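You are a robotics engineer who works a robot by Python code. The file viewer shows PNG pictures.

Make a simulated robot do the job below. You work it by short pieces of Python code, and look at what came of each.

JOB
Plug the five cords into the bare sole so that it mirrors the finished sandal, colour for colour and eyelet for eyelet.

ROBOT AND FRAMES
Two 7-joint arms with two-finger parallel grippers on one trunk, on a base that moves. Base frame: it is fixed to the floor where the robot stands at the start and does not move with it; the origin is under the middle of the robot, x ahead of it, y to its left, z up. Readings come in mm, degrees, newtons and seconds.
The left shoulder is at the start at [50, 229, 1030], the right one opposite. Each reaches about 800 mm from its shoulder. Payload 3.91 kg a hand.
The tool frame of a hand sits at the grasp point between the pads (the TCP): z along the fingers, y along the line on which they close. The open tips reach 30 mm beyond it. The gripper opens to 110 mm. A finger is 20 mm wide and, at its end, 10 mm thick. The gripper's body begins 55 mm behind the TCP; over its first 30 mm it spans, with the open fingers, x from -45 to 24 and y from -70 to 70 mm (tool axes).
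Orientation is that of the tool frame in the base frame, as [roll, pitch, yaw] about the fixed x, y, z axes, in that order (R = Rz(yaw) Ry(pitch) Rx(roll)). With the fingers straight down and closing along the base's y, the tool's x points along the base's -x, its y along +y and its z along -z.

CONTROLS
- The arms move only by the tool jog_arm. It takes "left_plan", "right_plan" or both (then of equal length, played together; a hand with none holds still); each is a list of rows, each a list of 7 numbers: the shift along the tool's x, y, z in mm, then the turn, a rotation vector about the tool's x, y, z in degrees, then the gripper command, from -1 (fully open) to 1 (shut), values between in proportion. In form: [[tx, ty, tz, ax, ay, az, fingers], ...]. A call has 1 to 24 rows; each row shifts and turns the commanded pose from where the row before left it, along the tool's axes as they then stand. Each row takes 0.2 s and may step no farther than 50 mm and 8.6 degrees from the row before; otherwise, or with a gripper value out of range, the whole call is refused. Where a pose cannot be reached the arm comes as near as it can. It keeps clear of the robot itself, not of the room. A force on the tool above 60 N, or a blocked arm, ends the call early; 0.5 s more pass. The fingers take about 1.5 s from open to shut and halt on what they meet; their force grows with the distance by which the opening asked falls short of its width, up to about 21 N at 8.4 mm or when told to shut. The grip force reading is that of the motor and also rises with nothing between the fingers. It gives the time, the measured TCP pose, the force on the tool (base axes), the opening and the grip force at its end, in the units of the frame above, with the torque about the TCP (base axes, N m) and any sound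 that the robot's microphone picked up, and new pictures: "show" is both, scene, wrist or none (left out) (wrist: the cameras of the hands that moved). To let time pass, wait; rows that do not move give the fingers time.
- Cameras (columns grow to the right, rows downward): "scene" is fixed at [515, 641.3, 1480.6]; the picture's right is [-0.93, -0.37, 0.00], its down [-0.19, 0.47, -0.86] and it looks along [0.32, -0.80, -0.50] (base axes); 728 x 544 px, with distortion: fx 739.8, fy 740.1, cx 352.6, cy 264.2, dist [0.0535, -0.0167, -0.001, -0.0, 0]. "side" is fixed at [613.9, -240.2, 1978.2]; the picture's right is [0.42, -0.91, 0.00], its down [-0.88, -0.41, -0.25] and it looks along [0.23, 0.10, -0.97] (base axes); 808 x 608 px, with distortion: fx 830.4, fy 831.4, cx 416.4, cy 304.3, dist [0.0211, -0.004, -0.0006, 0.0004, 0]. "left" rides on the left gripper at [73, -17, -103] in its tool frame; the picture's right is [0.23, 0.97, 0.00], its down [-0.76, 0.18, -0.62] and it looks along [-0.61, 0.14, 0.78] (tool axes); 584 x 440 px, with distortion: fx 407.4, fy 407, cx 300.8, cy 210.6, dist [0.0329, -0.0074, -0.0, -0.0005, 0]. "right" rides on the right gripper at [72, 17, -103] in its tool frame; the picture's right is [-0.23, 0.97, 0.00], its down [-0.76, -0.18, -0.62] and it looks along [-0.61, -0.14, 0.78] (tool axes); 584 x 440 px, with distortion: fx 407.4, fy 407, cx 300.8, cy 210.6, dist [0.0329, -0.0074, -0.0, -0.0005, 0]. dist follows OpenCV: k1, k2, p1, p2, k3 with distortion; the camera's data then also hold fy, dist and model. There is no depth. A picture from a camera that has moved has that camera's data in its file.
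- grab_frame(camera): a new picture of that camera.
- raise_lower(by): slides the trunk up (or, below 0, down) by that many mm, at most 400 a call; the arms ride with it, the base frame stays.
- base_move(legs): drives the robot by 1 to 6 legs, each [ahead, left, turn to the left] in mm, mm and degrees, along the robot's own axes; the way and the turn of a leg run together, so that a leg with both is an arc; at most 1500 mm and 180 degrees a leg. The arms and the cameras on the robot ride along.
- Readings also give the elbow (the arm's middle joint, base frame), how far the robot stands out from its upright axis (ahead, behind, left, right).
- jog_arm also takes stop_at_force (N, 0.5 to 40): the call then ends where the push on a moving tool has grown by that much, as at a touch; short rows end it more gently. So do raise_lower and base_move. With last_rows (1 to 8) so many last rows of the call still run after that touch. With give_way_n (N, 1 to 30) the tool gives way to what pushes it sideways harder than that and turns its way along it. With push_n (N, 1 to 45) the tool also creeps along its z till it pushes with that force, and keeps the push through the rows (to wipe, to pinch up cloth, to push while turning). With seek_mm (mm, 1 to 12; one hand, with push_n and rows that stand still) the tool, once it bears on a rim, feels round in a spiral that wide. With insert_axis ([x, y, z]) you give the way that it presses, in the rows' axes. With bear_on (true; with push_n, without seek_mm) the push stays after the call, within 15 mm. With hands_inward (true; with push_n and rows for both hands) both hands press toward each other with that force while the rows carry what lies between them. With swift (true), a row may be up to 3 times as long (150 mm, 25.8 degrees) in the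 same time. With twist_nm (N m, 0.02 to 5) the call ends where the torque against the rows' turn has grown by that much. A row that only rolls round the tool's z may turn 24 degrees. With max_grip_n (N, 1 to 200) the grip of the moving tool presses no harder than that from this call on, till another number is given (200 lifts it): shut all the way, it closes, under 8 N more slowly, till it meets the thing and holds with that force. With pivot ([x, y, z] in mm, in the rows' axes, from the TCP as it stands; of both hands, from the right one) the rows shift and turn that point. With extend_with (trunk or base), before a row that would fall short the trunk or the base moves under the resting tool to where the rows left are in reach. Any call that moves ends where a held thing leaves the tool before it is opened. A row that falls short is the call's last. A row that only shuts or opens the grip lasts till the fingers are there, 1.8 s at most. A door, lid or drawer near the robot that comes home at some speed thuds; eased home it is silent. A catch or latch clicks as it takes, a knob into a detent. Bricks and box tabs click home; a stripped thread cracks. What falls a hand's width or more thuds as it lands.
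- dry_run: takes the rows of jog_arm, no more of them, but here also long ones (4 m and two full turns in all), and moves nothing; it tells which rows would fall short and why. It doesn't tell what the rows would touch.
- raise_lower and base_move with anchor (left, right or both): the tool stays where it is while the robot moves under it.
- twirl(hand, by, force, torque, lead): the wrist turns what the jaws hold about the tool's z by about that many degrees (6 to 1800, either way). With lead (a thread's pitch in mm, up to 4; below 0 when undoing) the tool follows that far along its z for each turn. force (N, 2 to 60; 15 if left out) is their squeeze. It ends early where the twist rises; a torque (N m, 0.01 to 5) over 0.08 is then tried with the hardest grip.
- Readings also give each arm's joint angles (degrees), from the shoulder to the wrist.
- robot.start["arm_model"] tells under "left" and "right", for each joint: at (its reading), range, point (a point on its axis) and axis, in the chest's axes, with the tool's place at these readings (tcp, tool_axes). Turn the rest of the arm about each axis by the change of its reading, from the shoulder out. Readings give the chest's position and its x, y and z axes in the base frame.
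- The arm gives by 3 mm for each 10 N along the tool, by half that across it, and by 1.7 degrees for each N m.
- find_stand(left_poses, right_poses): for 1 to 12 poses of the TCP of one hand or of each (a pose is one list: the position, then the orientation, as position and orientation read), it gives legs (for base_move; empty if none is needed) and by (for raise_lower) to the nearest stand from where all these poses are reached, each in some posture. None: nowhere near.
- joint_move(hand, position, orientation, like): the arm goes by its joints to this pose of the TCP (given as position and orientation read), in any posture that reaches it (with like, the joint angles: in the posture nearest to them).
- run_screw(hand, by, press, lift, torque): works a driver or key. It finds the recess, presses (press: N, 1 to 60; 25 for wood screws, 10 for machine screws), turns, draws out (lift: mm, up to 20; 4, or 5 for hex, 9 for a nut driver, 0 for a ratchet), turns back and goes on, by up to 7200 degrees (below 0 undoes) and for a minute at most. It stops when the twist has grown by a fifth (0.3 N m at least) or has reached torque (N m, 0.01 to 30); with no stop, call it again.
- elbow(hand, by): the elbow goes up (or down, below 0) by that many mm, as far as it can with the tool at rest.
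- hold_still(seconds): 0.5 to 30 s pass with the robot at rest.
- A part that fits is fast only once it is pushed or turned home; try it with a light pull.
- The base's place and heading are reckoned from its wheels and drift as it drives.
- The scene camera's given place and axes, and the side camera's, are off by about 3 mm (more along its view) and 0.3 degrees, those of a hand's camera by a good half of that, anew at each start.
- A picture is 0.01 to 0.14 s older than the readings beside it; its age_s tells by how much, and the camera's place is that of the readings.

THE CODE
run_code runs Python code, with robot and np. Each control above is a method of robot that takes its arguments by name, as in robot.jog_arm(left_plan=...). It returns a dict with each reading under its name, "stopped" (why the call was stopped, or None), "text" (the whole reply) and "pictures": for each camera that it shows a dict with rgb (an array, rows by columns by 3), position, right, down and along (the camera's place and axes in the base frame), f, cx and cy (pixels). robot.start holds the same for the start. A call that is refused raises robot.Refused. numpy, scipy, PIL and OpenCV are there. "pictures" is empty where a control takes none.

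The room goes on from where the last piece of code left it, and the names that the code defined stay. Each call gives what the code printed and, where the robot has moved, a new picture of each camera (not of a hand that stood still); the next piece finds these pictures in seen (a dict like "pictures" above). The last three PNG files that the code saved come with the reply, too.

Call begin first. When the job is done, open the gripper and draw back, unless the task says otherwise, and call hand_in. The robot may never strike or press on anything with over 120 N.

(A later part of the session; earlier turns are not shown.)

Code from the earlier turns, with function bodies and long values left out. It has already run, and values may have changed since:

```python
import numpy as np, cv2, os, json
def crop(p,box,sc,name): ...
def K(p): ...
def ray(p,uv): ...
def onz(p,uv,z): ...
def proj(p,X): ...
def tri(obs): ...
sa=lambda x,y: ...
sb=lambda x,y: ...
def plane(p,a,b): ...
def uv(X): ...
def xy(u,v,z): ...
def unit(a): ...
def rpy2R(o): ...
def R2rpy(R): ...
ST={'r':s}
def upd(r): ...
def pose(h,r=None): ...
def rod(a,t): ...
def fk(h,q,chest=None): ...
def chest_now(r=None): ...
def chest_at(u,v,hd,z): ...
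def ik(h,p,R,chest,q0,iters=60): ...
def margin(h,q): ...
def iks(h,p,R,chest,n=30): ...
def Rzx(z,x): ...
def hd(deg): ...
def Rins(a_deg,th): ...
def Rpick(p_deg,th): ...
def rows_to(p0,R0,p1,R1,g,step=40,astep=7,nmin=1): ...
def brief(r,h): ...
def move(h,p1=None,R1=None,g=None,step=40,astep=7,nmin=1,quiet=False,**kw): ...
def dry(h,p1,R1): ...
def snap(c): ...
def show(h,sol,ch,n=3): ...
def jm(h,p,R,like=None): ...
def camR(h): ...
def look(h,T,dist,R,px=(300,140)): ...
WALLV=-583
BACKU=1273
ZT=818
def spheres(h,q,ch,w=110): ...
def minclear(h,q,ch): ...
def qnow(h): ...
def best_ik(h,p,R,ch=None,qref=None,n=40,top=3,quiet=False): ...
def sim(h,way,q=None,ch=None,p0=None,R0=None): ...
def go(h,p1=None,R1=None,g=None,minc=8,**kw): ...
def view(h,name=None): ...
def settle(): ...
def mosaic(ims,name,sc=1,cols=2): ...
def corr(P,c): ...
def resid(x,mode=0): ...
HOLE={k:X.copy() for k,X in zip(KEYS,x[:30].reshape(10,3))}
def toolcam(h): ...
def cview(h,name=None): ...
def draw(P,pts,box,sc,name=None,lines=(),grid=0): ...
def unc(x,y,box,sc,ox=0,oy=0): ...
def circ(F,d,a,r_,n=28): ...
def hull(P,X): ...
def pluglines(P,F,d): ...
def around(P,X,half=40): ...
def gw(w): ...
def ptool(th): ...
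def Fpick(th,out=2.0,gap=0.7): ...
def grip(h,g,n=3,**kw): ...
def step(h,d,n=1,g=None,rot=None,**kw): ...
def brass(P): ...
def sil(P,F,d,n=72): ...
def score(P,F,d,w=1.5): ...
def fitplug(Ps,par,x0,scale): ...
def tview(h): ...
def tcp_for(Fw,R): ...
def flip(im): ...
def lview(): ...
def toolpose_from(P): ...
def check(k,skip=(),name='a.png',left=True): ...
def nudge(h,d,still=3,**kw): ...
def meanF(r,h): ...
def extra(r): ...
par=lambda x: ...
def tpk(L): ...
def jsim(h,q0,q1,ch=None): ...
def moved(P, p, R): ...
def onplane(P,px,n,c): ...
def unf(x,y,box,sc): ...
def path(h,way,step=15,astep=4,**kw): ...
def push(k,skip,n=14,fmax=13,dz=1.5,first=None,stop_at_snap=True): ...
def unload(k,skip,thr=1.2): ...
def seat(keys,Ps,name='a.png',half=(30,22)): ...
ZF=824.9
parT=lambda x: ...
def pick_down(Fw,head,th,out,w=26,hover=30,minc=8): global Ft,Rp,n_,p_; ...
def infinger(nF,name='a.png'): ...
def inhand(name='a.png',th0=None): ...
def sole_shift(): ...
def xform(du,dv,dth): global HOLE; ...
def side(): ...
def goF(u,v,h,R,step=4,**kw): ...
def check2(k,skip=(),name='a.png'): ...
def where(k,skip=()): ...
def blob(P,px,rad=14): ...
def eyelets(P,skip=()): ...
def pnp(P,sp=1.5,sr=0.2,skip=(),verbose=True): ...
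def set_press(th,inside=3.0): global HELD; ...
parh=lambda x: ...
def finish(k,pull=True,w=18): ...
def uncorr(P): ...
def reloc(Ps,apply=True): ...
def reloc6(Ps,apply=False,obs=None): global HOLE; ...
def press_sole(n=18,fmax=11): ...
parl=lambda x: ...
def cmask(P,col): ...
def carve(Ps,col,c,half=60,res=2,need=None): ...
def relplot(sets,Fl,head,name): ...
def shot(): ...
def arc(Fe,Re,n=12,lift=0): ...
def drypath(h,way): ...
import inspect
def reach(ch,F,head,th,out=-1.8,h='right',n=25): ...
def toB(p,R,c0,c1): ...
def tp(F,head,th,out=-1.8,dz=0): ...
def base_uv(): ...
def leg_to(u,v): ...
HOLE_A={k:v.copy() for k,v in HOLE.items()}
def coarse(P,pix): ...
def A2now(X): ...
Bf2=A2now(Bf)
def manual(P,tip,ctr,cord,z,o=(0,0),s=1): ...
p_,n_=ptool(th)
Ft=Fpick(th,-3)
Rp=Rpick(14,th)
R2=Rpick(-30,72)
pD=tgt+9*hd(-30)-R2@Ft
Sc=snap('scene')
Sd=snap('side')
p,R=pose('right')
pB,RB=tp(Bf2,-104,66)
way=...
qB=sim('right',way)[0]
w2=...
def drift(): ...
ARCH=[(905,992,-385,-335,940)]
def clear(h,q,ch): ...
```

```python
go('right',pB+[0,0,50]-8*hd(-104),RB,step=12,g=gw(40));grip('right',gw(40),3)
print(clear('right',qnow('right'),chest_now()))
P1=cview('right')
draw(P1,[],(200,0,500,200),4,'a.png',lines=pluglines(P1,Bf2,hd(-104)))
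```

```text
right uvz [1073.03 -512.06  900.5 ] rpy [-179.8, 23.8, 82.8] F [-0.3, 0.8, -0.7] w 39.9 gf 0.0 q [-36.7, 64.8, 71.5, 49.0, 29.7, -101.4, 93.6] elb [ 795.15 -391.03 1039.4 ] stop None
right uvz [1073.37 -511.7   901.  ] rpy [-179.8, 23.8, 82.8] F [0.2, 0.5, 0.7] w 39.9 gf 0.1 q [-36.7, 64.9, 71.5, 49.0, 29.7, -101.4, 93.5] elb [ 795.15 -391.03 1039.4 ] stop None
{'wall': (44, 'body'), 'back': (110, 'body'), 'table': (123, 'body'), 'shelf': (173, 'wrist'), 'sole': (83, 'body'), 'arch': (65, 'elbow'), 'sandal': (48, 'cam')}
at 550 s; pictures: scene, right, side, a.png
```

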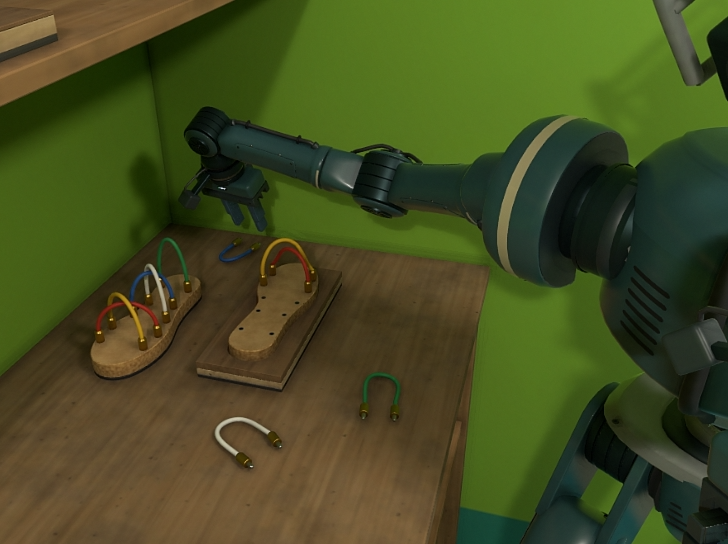

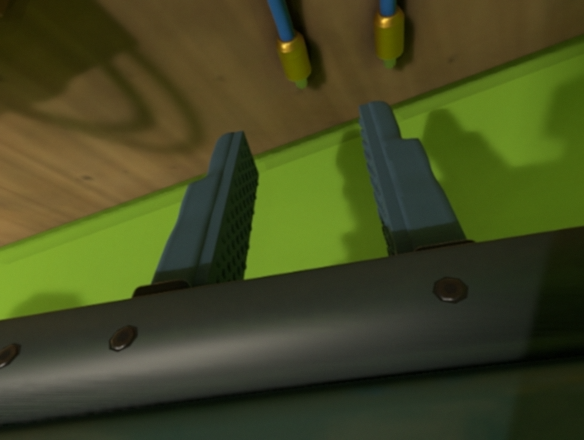

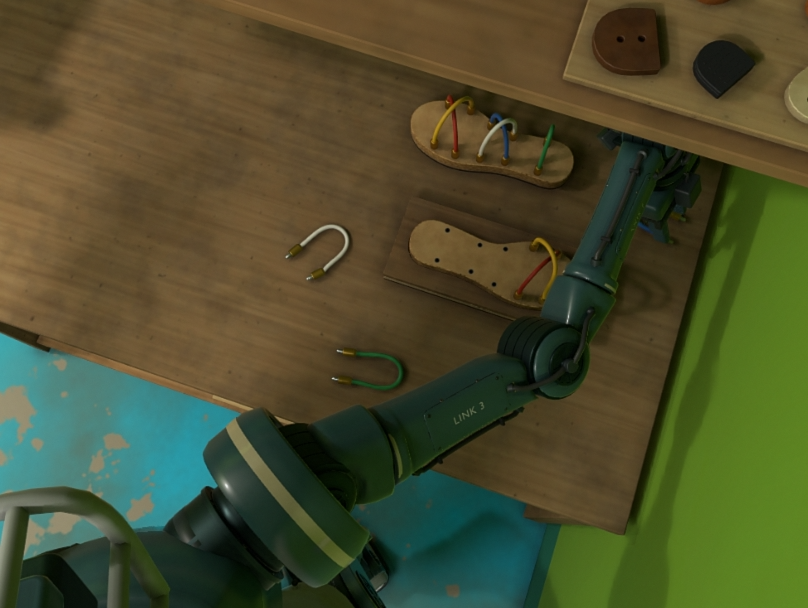

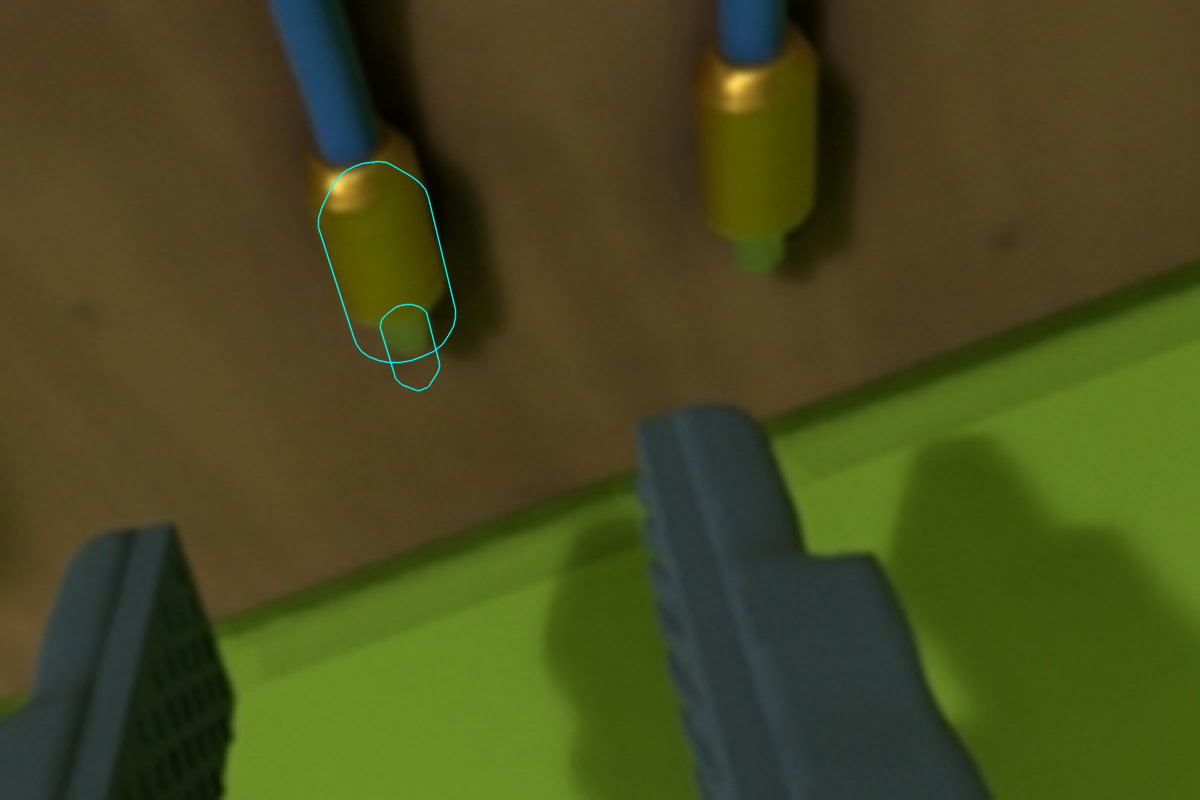

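```python
F0=uv(Bf2-5*hd(-104))
x,sc_=fitplug([P1],parT,[F0[0],F0[1],-104],[0.5,0.5,1]);print(x,sc_)
im1=draw(P1,[],(255,10,335,100),8,lines=pluglines(P1,*parT(x)))
if abs(x[2]+104)<6:
    Fb3=xy(x[0],x[1],ZF);hb=x[2]
    xf=pick_down(Fb3,hb,66,-1.8,w=26,hover=30)
    print(uv(pose('right')[0]),uv(Fb3-Rp@Ft))
mosaic([im1],'b.png',cols=1)
```

```text
[1067.82 -533.07 -103.12] 45.322528187859575
right uvz [1072.41 -513.1   880.2 ] rpy [179.8, 24.2, 83.3] F [-0.4, -0.1, -0.3] w 25.9 gf 0.1 q [-35.3, 63.5, 68.8, 48.5, 29.5, -98.8, 93.9] elb [ 793.19 -391.41 1032.3 ] stop None
right uvz [1072.29 -513.29  880.2 ] rpy [179.8, 24.2, 83.3] F [-0.9, 0.1, -0.1] w 25.9 gf 0.1 q [-35.4, 63.5, 68.9, 48.6, 29.6, -98.8, 93.9] elb [ 793.19 -391.41 1032.3 ] stop None
right uvz [1073.29 -514.21  856.2 ] rpy [179.9, 24.2, 83.3] F [-0.1, 0.0, 0.2] w 25.9 gf 0.2 q [-32.5, 62.8, 64.8, 46.0, 29.6, -95.4, 94.3] elb [ 794.32 -386.81 1024.2 ] stop None
right uvz [1071.   -513.14  850.9 ] rpy [-179.8, 23.8, 83.3] F [-0.1, -0.2, 0.4] w 25.9 gf 0.0 q [-32.0, 62.5, 64.4, 45.6, 29.7, -95.0, 94.2] elb [ 794.09 -385.27 1022.4 ] stop stopped in row 10 (right hand): the force on the tool changed by as much as was asked; the commanded pose now lies on the row's line, as far along as the tool got
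axial,lateral,yaw [18.58  0.07  1.24] want axial 19.5 score 38
[1071.   -513.14  850.9 ] [1072.26 -514.04  851.07]
at 557 s; pictures: scene, right, side, a.png, b.png
```

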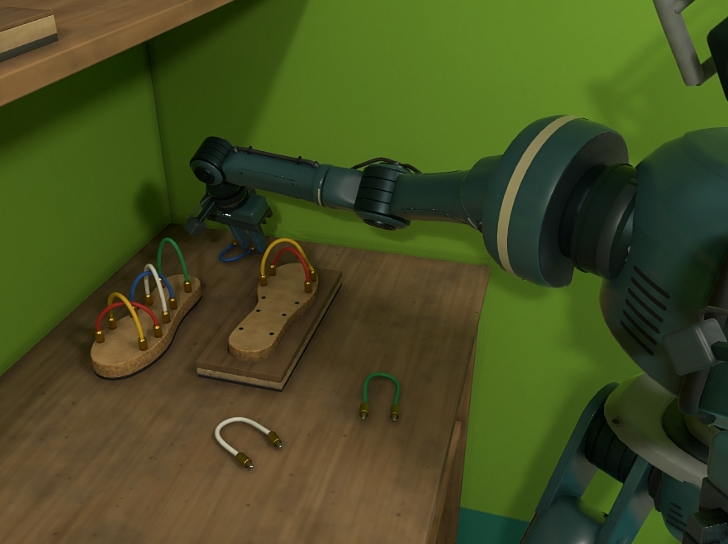

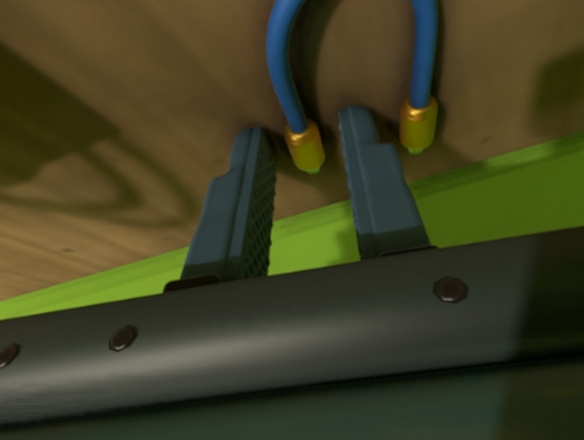

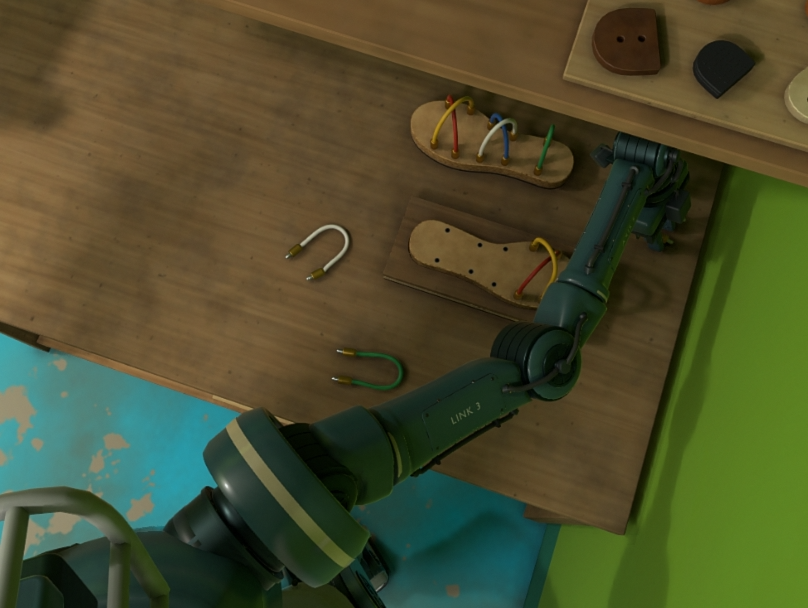

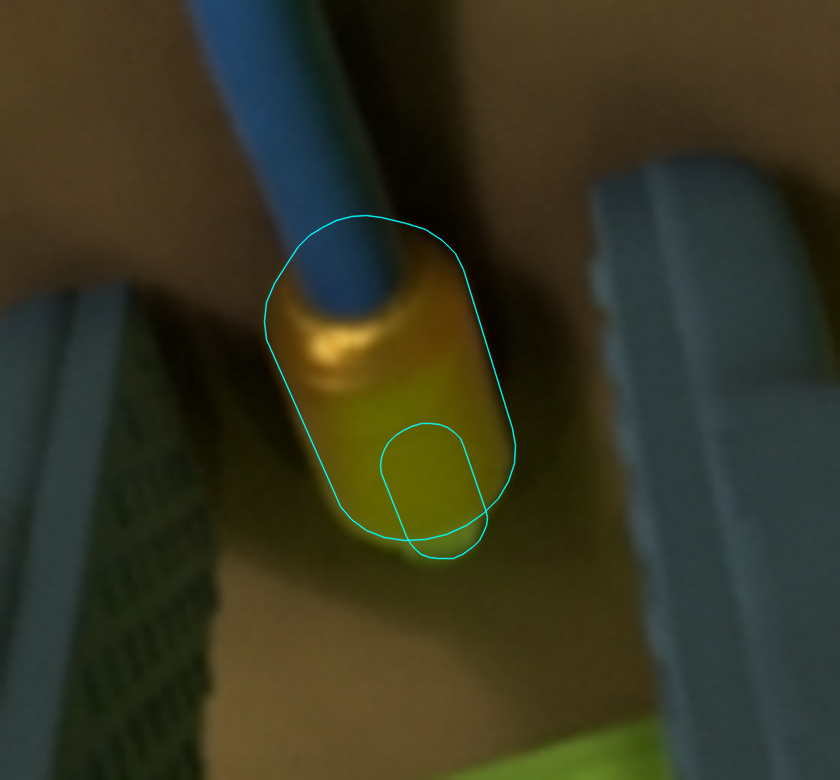

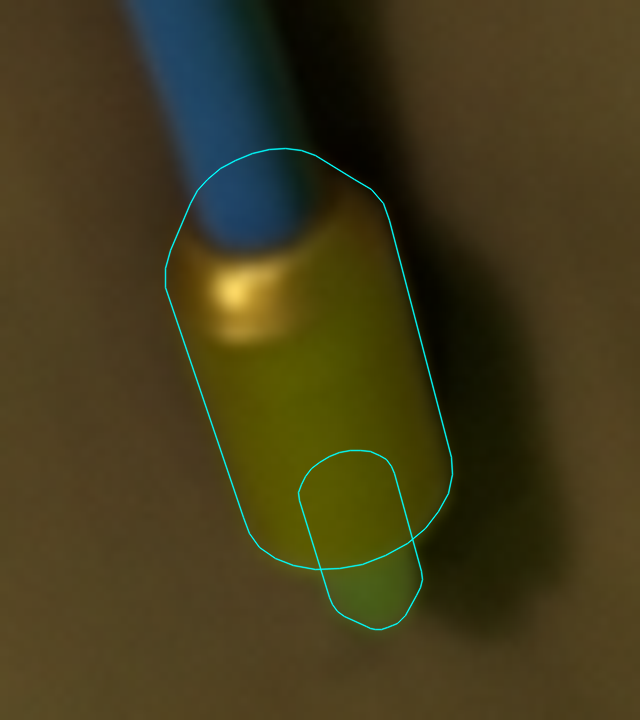

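```python
nF=n_@np.array([10,0,30])-5.8
HELD={'F':19.4*p_+nF*n_,'d':p_}
grip('right',1.0,4)
T1=tview('right')
r=step('right',xy(0,5,20),5)
p,R=pose('right');go('right',p+xy(0,25,135),R,step=12)
T2=tview('right')
mosaic([draw(T,[],(260,95,350,195),6,lines=pluglines(T,HELD['F'],HELD['d'])) for T in (T1,T2)],'a.png');print(HELD)
```

```text
right uvz [1071.09 -513.15  851.  ] rpy [-179.8, 23.8, 83.3] F [-0.2, -0.3, -0.1] w 10.8 gf 20.9 q [-32.0, 62.5, 64.4, 45.6, 29.7, -95.0, 94.2] elb [ 794.09 -385.27 1022.4 ] stop None
right uvz [1072.12 -509.44  871.5 ] rpy [-179.8, 23.8, 83.3] F [-0.5, 0.1, -0.9] w 10.8 gf 21.2 q [-33.5, 62.8, 67.4, 48.5, 29.2, -98.3, 94.2] elb [ 792.97 -388.06 1026.7 ] stop None
right uvz [1071.12 -484.67 1006.2 ] rpy [-179.7, 23.8, 83.3] F [0.1, -0.1, -0.9] w 10.8 gf 21.4 q [-49.9, 70.7, 88.0, 56.6, 32.1, -115.4, 93.5] elb [ 805.48 -395.73 1078.3 ] stop None
{'F': array([-7.28,  0.  , 31.34]), 'd': array([-0.91,  0.  ,  0.41])}
at 563 s; pictures: scene, right, side, a.png
```

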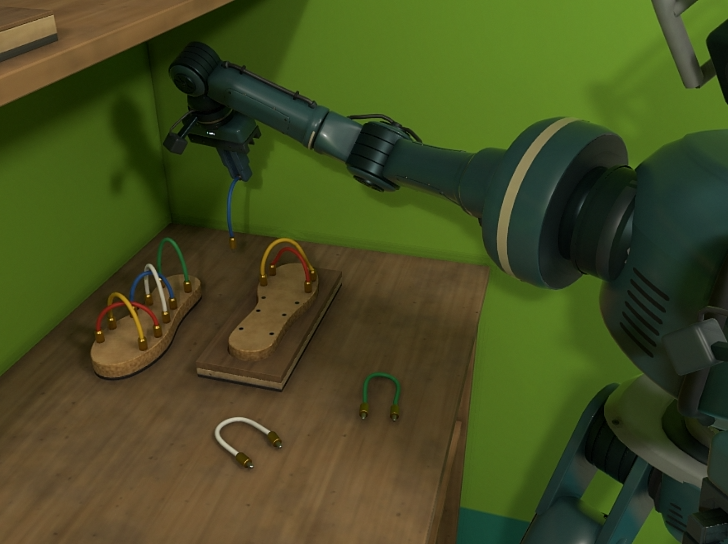

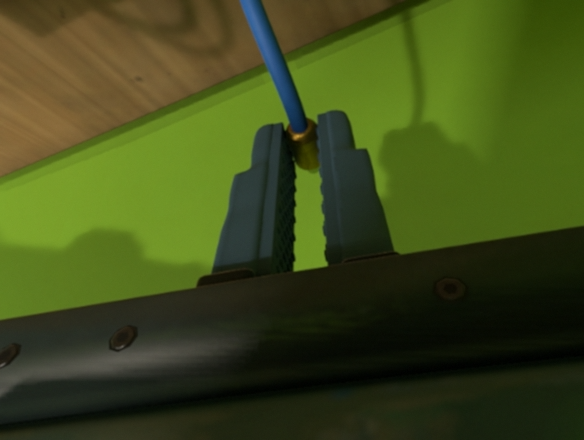

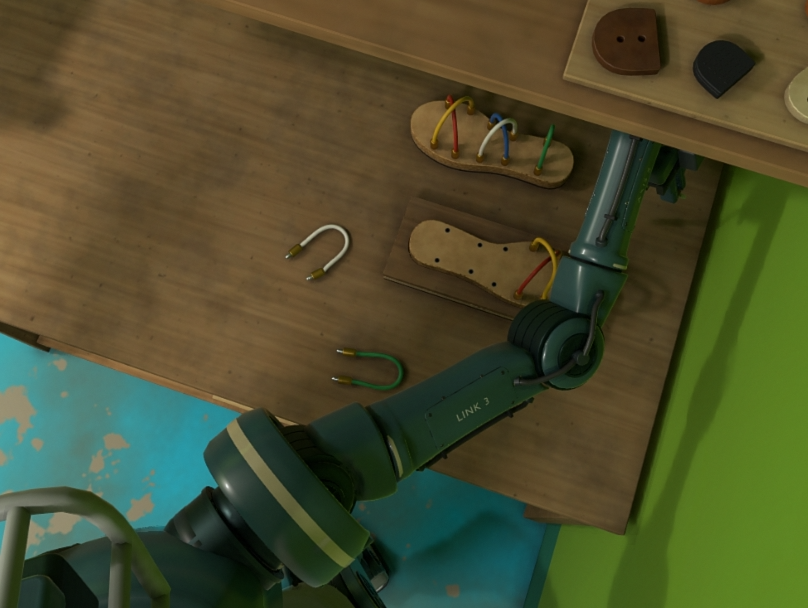

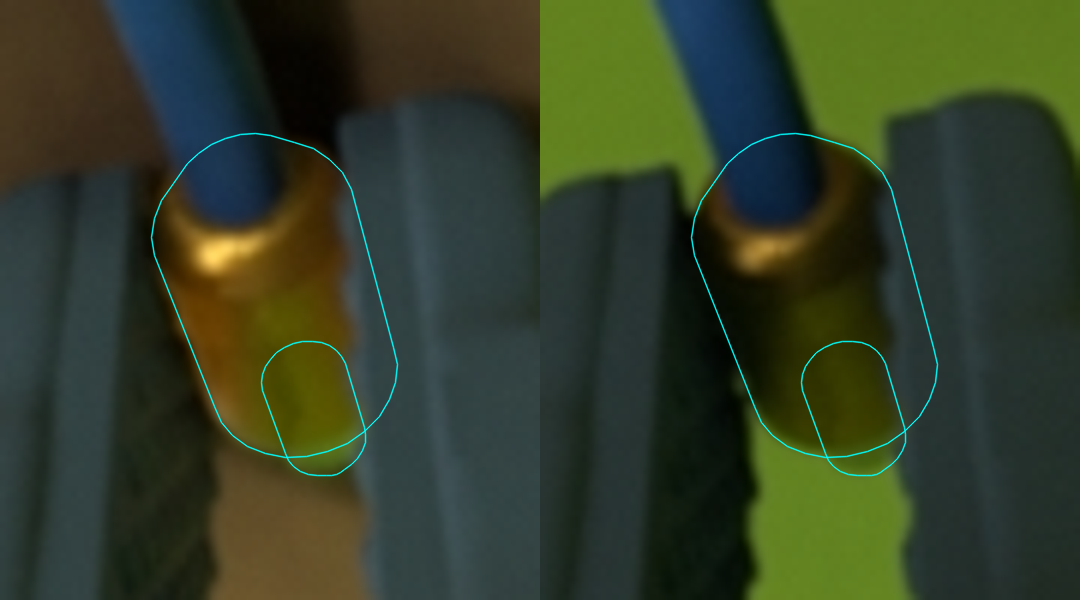

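```python
w2=[(xy(1065,-470,1015),Rpick(-45,68)),(xy(1060,-420,1025),Rpick(20,68)),(xy(1060,-80,1025),Rpick(20,68)),(xy(930,40,1010),Rpick(100,66)),(xy(800,180,1010),Rpick(170,66))]
for i in range(1,len(w2)+1): print(sim('right',w2[:i]))
print(drypath('right',w2))
qE=sim('right',w2)[0]
chA2=chest_at(358,62,6.1,chest_now()[0][2])
pE,RE=toB(*w2[-1],chest_now(),chA2);print(uv(pE),uv(RE[:,2]))
Ri=Rins(-60,66)
w3=[(tcp_for(HOLE['f3']+xy(-20,110,130),Ri),Ri),(tcp_for(HOLE['f3']+[0,0,110],Ri),Ri),(tcp_for(HOLE['f3']+[0,0,5],Ri),Ri)]
for i in range(1,len(w3)+1):
    s=sim('right',w3[:i],q=qE,ch=chA2,p0=pE,R0=RE);print(s,uv(fk('right',s[0],chA2)[2][3]))
```

```text
(array([ -62.58,   56.65,   97.68,   79.31,   49.5 , -102.38,   47.93]), np.float64(0.0044525590539967845), np.float64(2.1641536172623006), (56, 'wall', 'body'))
(array([-62.88,  53.46, 102.05,  80.89,  71.37, -98.19, -12.65]), np.float64(0.0044525590539967845), np.float64(2.1641536172623006), (46, 'shelf', 'wrist'))
(array([-60.94,  84.17,  75.94,  99.07,  74.69, -88.69,  41.15]), np.float64(0.005991891314347564), np.float64(2.1641536172623006), (46, 'shelf', 'wrist'))
(array([-62.66,  91.61,  71.34, 106.62, 102.33, -75.86, -22.74]), np.float64(0.005991891314347564), np.float64(2.1641536172623006), (46, 'shelf', 'wrist'))
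(array([-64.  , 130.64,  61.05,  88.62, 130.87, -77.43, -81.06]), np.float64(0.013077215692595996), np.float64(2.0), (31, 'shelf', 'elbow'))
every row is in reach
[ 835.01 -171.9  1010.04] [-0.14  0.38 -0.91]
(array([-64.  , 145.  ,  55.55, 106.12,  51.19, -92.86, -55.4 ]), np.float64(66.21496696249997), np.float64(2.0), (75, 'shelf', 'wrist')) [ 647.01 -333.35 1238.58]
(array([-64.  , 145.  ,  43.37,  95.18,  49.24, -84.56, -56.11]), np.float64(66.21496696249997), np.float64(2.0), (75, 'shelf', 'wrist')) [ 646.98 -335.62 1234.97]
(array([-64.  , 145.  ,  30.59,  99.32,  46.43, -69.39, -44.42]), np.float64(72.19331920399026), np.float64(2.0), (59, 'sole', 'body')) [ 646.29 -338.55 1231.66]
at 567 s; pictures: scene, side
```

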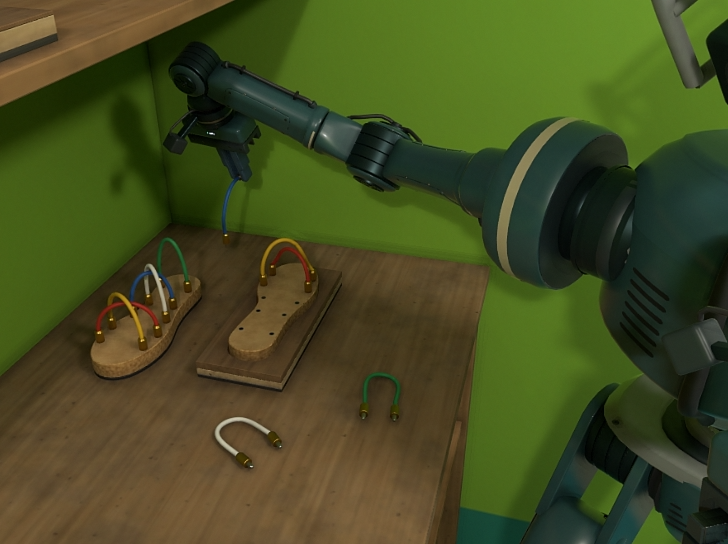

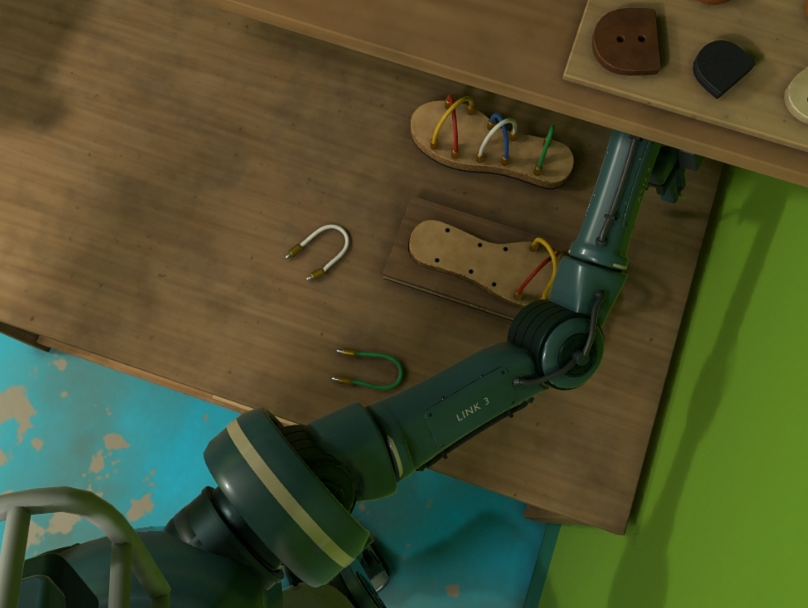

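```python
path('right',w2[:2],step=10,astep=3);path('right',w2[2:3],step=12,astep=3);path('right',w2[3:4],step=12,astep=3)
q0=qnow('right');p,R=pose('right')
for q1 in (60,80,100,118):
    g_=q0.copy();g_[0]=q1;g_[1]=180-q0[1];g_[2]=q0[2]-(q1-q0[0])
    q,e=ik('right',p,R,chest_now(),g_);print(q,e,jsim('right',q0,q))
    s=sim('right',w2[4:],q=q,p0=p,R0=R);s2=sim('right',w3,q=s[0],ch=chA2,p0=pE,R0=RE);print('   ',s,s2,uv(fk('right',s2[0],chA2)[2][3]))
```

```text
right uvz [1060.45 -419.34 1024.7 ] rpy [-179.9, 22.2, -153.5] F [-0.7, 0.4, -0.5] w 10.8 gf 20.9 q [-52.7, 54.3, 100.5, 81.4, 63.9, -103.3, -14.7] elb [ 738.3  -437.69 1036.9 ] stop None
right uvz [1057.86  -79.87 1024.  ] rpy [-179.8, 22.1, -153.2] F [-0.5, -0.1, 0.0] w 10.8 gf 20.5 q [-45.1, 83.3, 61.3, 99.7, 72.9, -90.1, 40.9] elb [ 846.97 -354.86 1113.5 ] stop None
right uvz [ 930.67   40.51 1010.9 ] rpy [179.4, 24.1, -73.8] F [-0.5, 0.8, 0.9] w 10.8 gf 20.6 q [-43.0, 92.4, 50.7, 106.1, 103.5, -74.9, -23.1] elb [ 860.86 -319.51 1149.8 ] stop None
[ 61.3   87.51 -51.3  105.82 101.25 -77.85 -22.55] 0.0022602455744836257 ((62, 'shelf', 'wrist'), array([927.38,  40.95, 981.52]), array([935.02,  52.53, 983.91]))
    (array([  72.9 ,   47.7 ,  -55.46,   88.26,  101.01, -103.47,  -68.7 ]), np.float64(0.00338364205617154), np.float64(11.528697959996464), (63, 'shelf', 'wrist')) (array([  83.77,   33.9 , -111.86,   80.36,   27.94,  -93.88,  -59.47]), np.float64(0.03191008514580774), np.float64(2.0), (6, 'sole', 'body')) [ 670.66 -326.62 1096.73]
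[ 80.9   87.99 -71.57 105.86 101.97 -76.95 -22.68] 0.28888757285252475 ((62, 'shelf', 'wrist'), array([927.38,  41.14, 980.89]), array([934.65,  52.35, 983.82]))
    (array([ 83.94,  51.23, -72.36,  88.27, 108.91, -95.52, -70.86]), np.float64(0.002667037424540332), np.float64(19.47948111009255), (63, 'shelf', 'wrist')) (array([  86.83,   32.74, -116.97,   80.36,   31.43,  -92.44,  -56.95]), np.float64(0.005172563128519279), np.float64(4.071198877453142), (6, 'sole', 'body')) [ 674.91 -321.81 1109.18]
[100.6   88.07 -91.81 105.85 102.51 -76.26 -22.87] 0.14254209233856796 ((62, 'shelf', 'wrist'), array([927.38,  41.2 , 979.85]), array([934.39,  52.43, 983.69]))
    (array([ 96.65,  52.4 , -90.81,  88.27, 117.02, -87.98, -74.05]), np.float64(0.0027568087200006697), np.float64(27.015549658089824), (63, 'shelf', 'wrist')) (array([  94.86,   28.04, -131.24,   80.36,   41.39,  -87.31,  -50.01]), np.float64(0.005391267035832091), np.float64(11.254047298839453), (6, 'sole', 'body')) [ 686.37 -301.69 1143.82]
[ 118.33   87.94 -110.03  105.84  103.02  -75.62  -23.03] 0.04996511840886891 ((62, 'shelf', 'wrist'), array([927.38,  41.42, 978.68]), array([934.01,  52.53, 983.54]))
    (array([ 107.67,   51.34, -106.81,   88.27,  124.45,  -81.88,  -77.69]), np.float64(0.0028425760586242087), np.float64(33.11680728762809), (49, 'shelf', 'elbow')) (array([ 101.4 ,   21.42, -144.84,   80.36,   51.34,  -80.67,  -43.65]), np.float64(0.005685054290524435), np.float64(2.1647922068767116), (6, 'sole', 'body')) [ 696.03 -271.79 1175.04]
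at 594 s; pictures: scene, right, side
```

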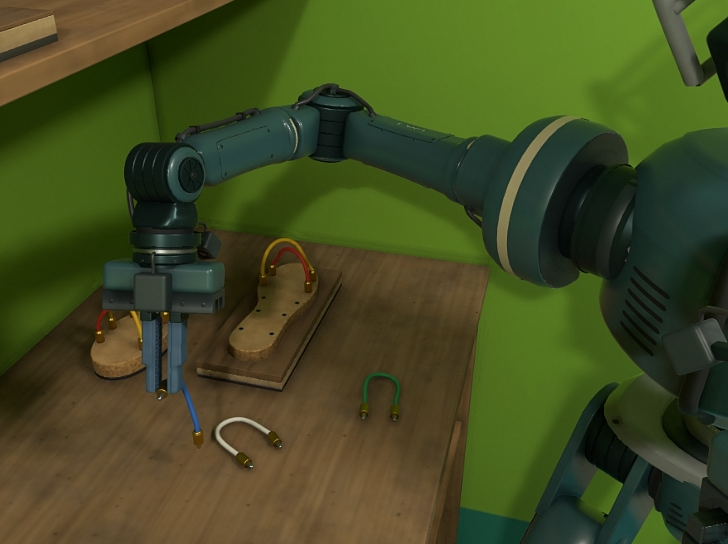

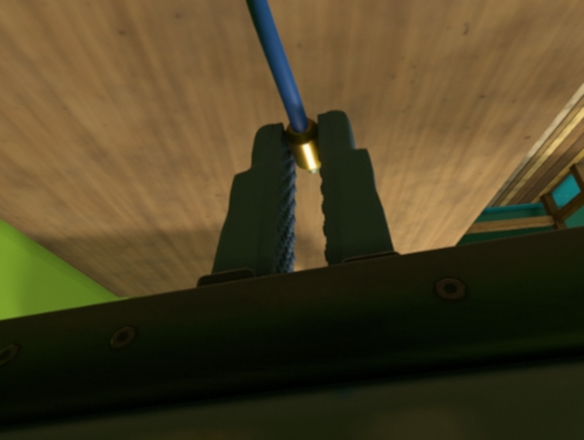

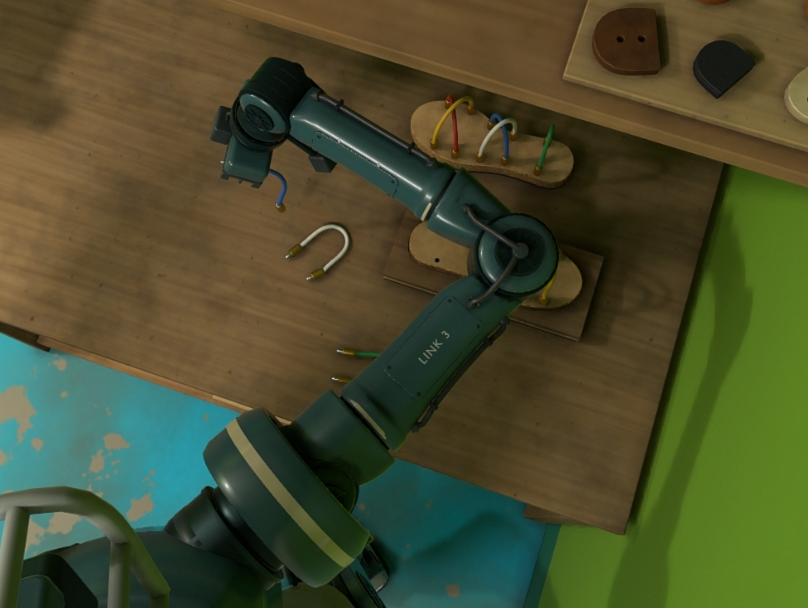

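```python
q=np.array([90.,88,-81,105.9,102.2,-76.6,-22.8])
r=jm('right',p,R,like=q)
print(sim('right',w2[4:]),drypath('right',w2[4:]))
path('right',w2[4:],step=12,astep=3)
print(ST['r']['text'])
```

```text
right uvz [ 930.18   40.66 1010.6 ] rpy [179.5, 23.9, -74.0] F [-0.3, -0.7, 0.1] w 10.8 gf 21.8 q [-50.8, 92.3, 59.6, 106.0, 103.4, -75.9, -22.6] elb [ 861.23 -319.85 1141.6 ] stop None
(array([-64.  , 130.75,  61.38,  88.34, 130.91, -77.81, -80.97]), np.float64(0.12168255707208735), np.float64(2.0), (32, 'shelf', 'elbow')) every row is in reach
right uvz [ 798.44  180.27 1011.6 ] rpy [-179.8, 24.1, -3.2] F [-0.2, -0.5, -0.5] w 10.8 gf 21.5 q [-59.2, 132.8, 53.4, 88.6, 135.6, -74.5, -84.1] elb [ 867.44 -130.13 1241.2 ] stop None
clock: 607.1
left_position: [392.9, 326.5, 1130.7]
left_orientation: [-179.7, 9.9, -53.9]
left_force: [-0.3, 0.5, -0.2]
left_torque: [0.01, -0.01, 0.0]
left_width: 110.2
left_finger_force: 0.0
left_joint angles: [143.2, 32.1, -116.4, 111.4, 124.5, -87.6, 126.4]
left_elbow: [112.6, 280.4, 1348.6]
right_position: [772.9, 269.5, 1011.6]
right_orientation: [-179.8, 24.1, -3.2]
right_force: [-0.2, -0.5, -0.5]
right_torque: [-0.05, 0.0, 0.02]
right_width: 10.8
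right_finger_force: 21.5
right_joint angles: [-59.2, 132.8, 53.4, 88.6, 135.6, -74.5, -84.1]
right_elbow: [876.6, -31.1, 1241.2]
right joints allow a turn about the tool's z of: [270.0, -90.0]
trunk travel left (down, up): [-355.0, 148.0]
robot x, y, heading: [371.9, -73.0, 65.8]
stands out: [555.0, 295.0, 446.0, 519.0]
chest position: [368.5, -73.8, 1134.0]
chest axes: [[0.4078, 0.9131, 0.0], [-0.9131, 0.4078, 0.0], [0.0, 0.0, 1.0]]
stops so far: 1
at 607 s; pictures: scene, right, side
```

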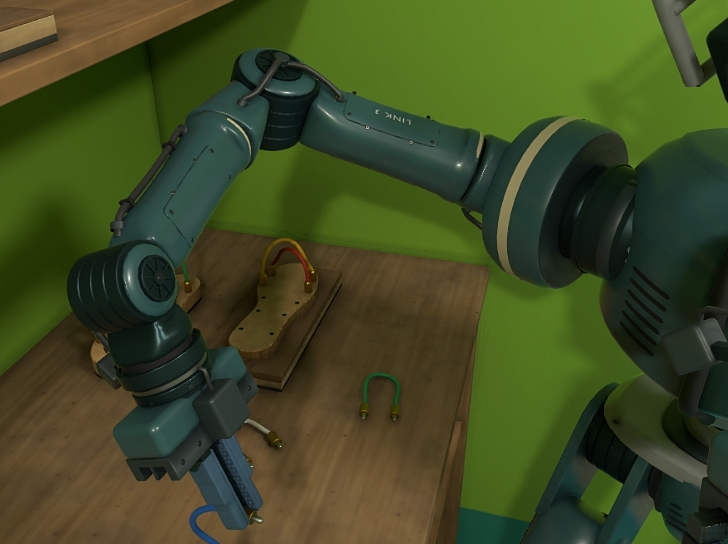

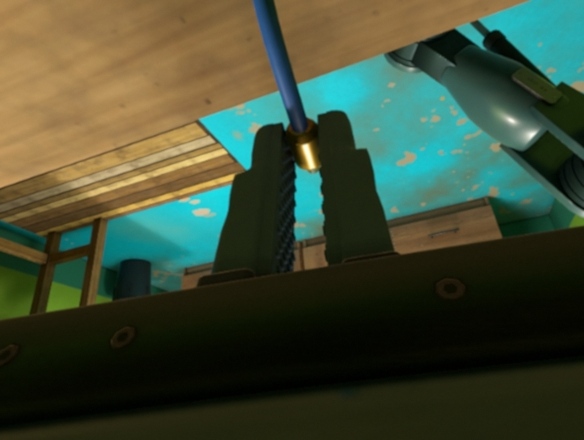

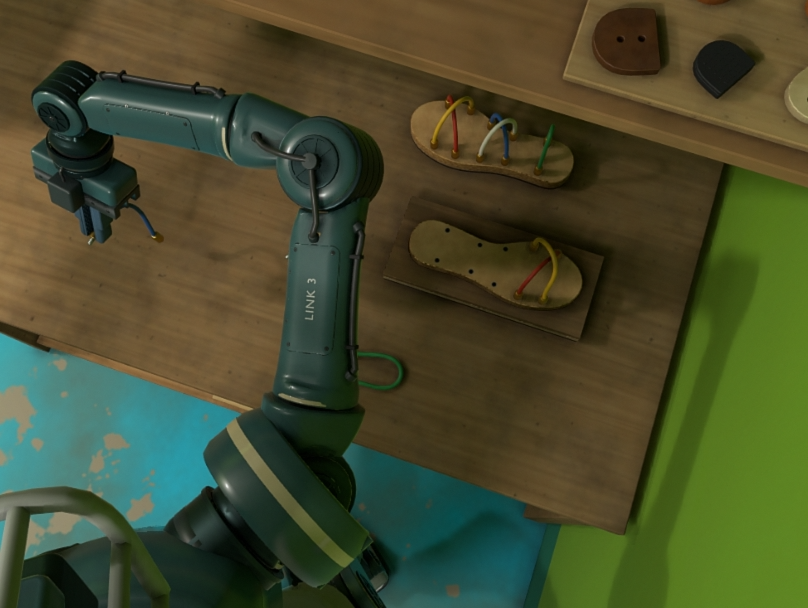

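```python
r=upd(robot.base_move(legs=[leg_to(320,62)]));print(r['stopped'],base_uv())
r=upd(robot.base_move(legs=[[0,0,-base_uv()[2]]]));print(r['stopped'],base_uv())
print(r['text'])
```

```text
None (np.float64(320.7412378772336), np.float64(64.30441917146791), np.float64(59.599999999999994))
None (np.float64(316.50910876968453), np.float64(63.3775517499691), np.float64(0.7999999999999998))
clock: 613.5
left_position: [660.8, 288.0, 1131.6]
left_orientation: [-179.7, 10.0, -112.3]
left_force: [0.4, -1.7, 0.1]
left_torque: [0.01, 0.01, 0.03]
left_width: 110.2
left_finger_force: 0.0
left_joint angles: [143.2, 32.1, -116.4, 111.4, 124.5, -87.6, 126.4]
left_elbow: [476.1, 502.0, 1346.7]
right_position: [812.8, -66.4, 1011.3]
right_orientation: [-179.8, 24.2, -61.5]
right_force: [0.3, -0.2, -1.1]
right_torque: [0.02, -0.02, 0.0]
right_width: 10.8
right_finger_force: 20.9
right_joint angles: [-59.2, 132.8, 53.4, 88.7, 135.6, -74.4, -84.0]
right_elbow: [612.0, -308.2, 1237.9]
trunk travel left (down, up): [-355.0, 148.0]
robot x, y, heading: [307.3, 98.8, 7.3]
stands out: [555.0, 295.0, 446.0, 519.0]
chest position: [307.3, 98.3, 1134.5]
chest axes: [[0.9914, 0.1307, 0.0], [-0.1307, 0.9914, -0.0002], [0.0, 0.0002, 1.0]]
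stops so far: 1
at 614 s; pictures: scene, right, left, side
```

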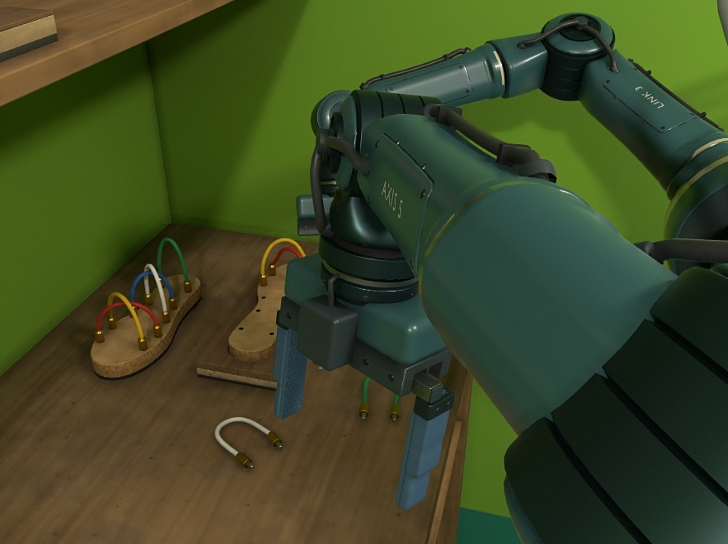

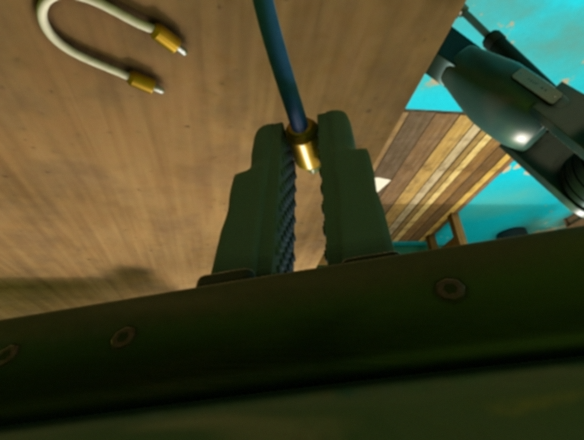

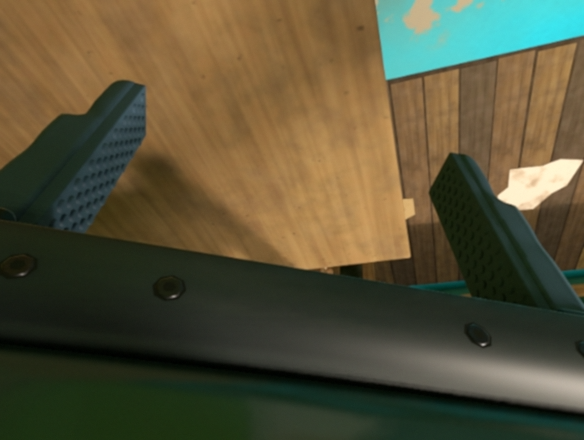

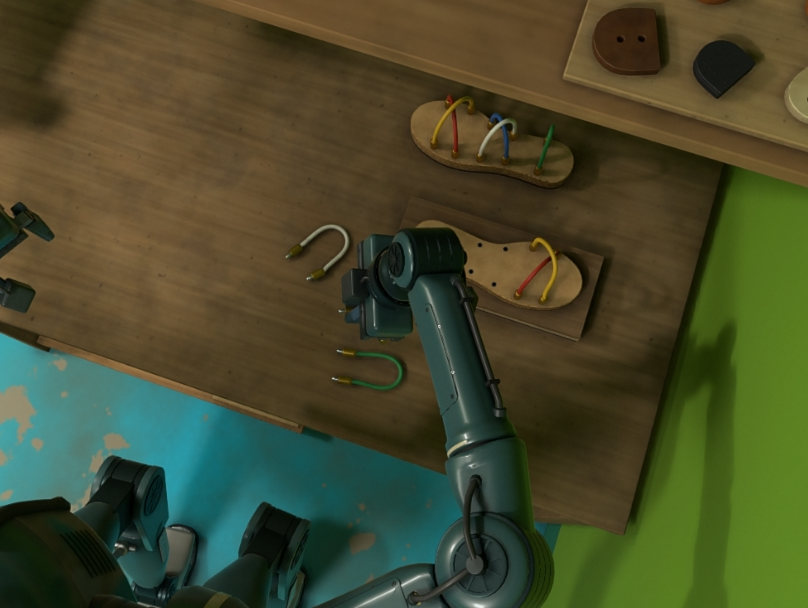

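```python
r=upd(robot.base_move(legs=[[42,0,0]]));print(r['stopped'],base_uv())
HOLE={k:v.copy() for k,v in HOLE_A.items()}
q0=qnow('right');p,R=pose('right');print(q0,uv(p))
# where is the shoulder singular (q2 = 90)?
for pp_,RR_ in [(xy(800,-200,1010),R),(xy(780,-260,1030),R),(xy(800,-200,1040),Rins(-30,66)),(xy(830,-200,1020),Rins(-20,66))]:
    print(uv(pp_),sim('right',[(pp_,RR_)]))
Ri=Rins(-60,66)
pT=tcp_for(HOLE['f3']+xy(-60,110,140),Ri)
for q in iks('right',pT,Ri,chest_now(),40)[::2]:
    js=jsim('right',q0,q);print(q.round(0),round(margin('right',q)),js[0],js[1].round(0),js[2].round(0))
```

```text
None (np.float64(361.60978461558875), np.float64(63.47262142268514), np.float64(1.0))
[-59.2 132.8  53.4  88.7 135.5 -74.4 -84. ] [ 842.18 -159.26 1011.9 ]
[ 800. -200. 1010.] (array([-53.64, 121.93,  50.33,  97.93, 131.49, -76.53, -83.89]), np.float64(0.01059898542122634), np.float64(9.662107574171394), (88, 'wall', 'elbow'))
[ 780. -260. 1030.] (array([-47.99, 113.14,  49.05,  97.09, 128.99, -85.68, -88.28]), np.float64(0.009870610267006502), np.float64(9.663357413614435), (63, 'wall', 'elbow'))
[ 800. -200. 1040.] (array([-40.9 , 145.  ,  32.41, 141.01,  43.27, -88.56, -42.57]), np.float64(0.04659952272039223), np.float64(2.0), (83, 'shelf', 'wrist'))
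[ 830. -200. 1020.] (array([-42.74, 141.15,  26.73, 137.95,  29.07, -78.38, -47.02]), np.float64(0.007076436194423874), np.float64(5.851294390411169), (83, 'shelf', 'wrist'))
[  35.  -11.  -14.  100.  -66. -100. -137.] 12 (-48, 'wall', 'cam') [ 730. -587.  767.] [ 916. -146. 1011.]
[  37.   -7.  -18.  100.  -62. -104. -135.] 11 (-44, 'wall', 'cam') [ 727. -583.  773.] [ 915. -146. 1011.]
[ 34. -15. -12. 100. 110.  96.  42.] 8 (-15, 'wall', 'body') [ 838. -549.  959.] [ 940. -146. 1088.]
[ 38.  -2. -23. 100. 123. 109.  48.] 6 (-9, 'wall', 'body') [ 838. -548.  968.] [ 950. -146. 1100.]
[ 110.   24. -122.  100.   56. -110.  -49.] 5 (23, 'wall', 'cam') [ 707. -431.  800.] [ 914. -146. 1011.]
[ 108.   25. -120.  100.   54. -111.  -51.] 4 (22, 'wall', 'cam') [ 706. -433.  801.] [ 914. -146. 1011.]
[  40.    1.  -26.  100.  -53. -112. -130.] 3 (-37, 'wall', 'cam') [ 721. -574.  785.] [ 914. -146. 1011.]
[ 33. -21.  -7. 100. 106.  91.  40.] 2 (-19, 'wall', 'body') [ 838. -550.  953.] [ 935. -146. 1084.]
at 617 s; pictures: scene, right, left, side
```

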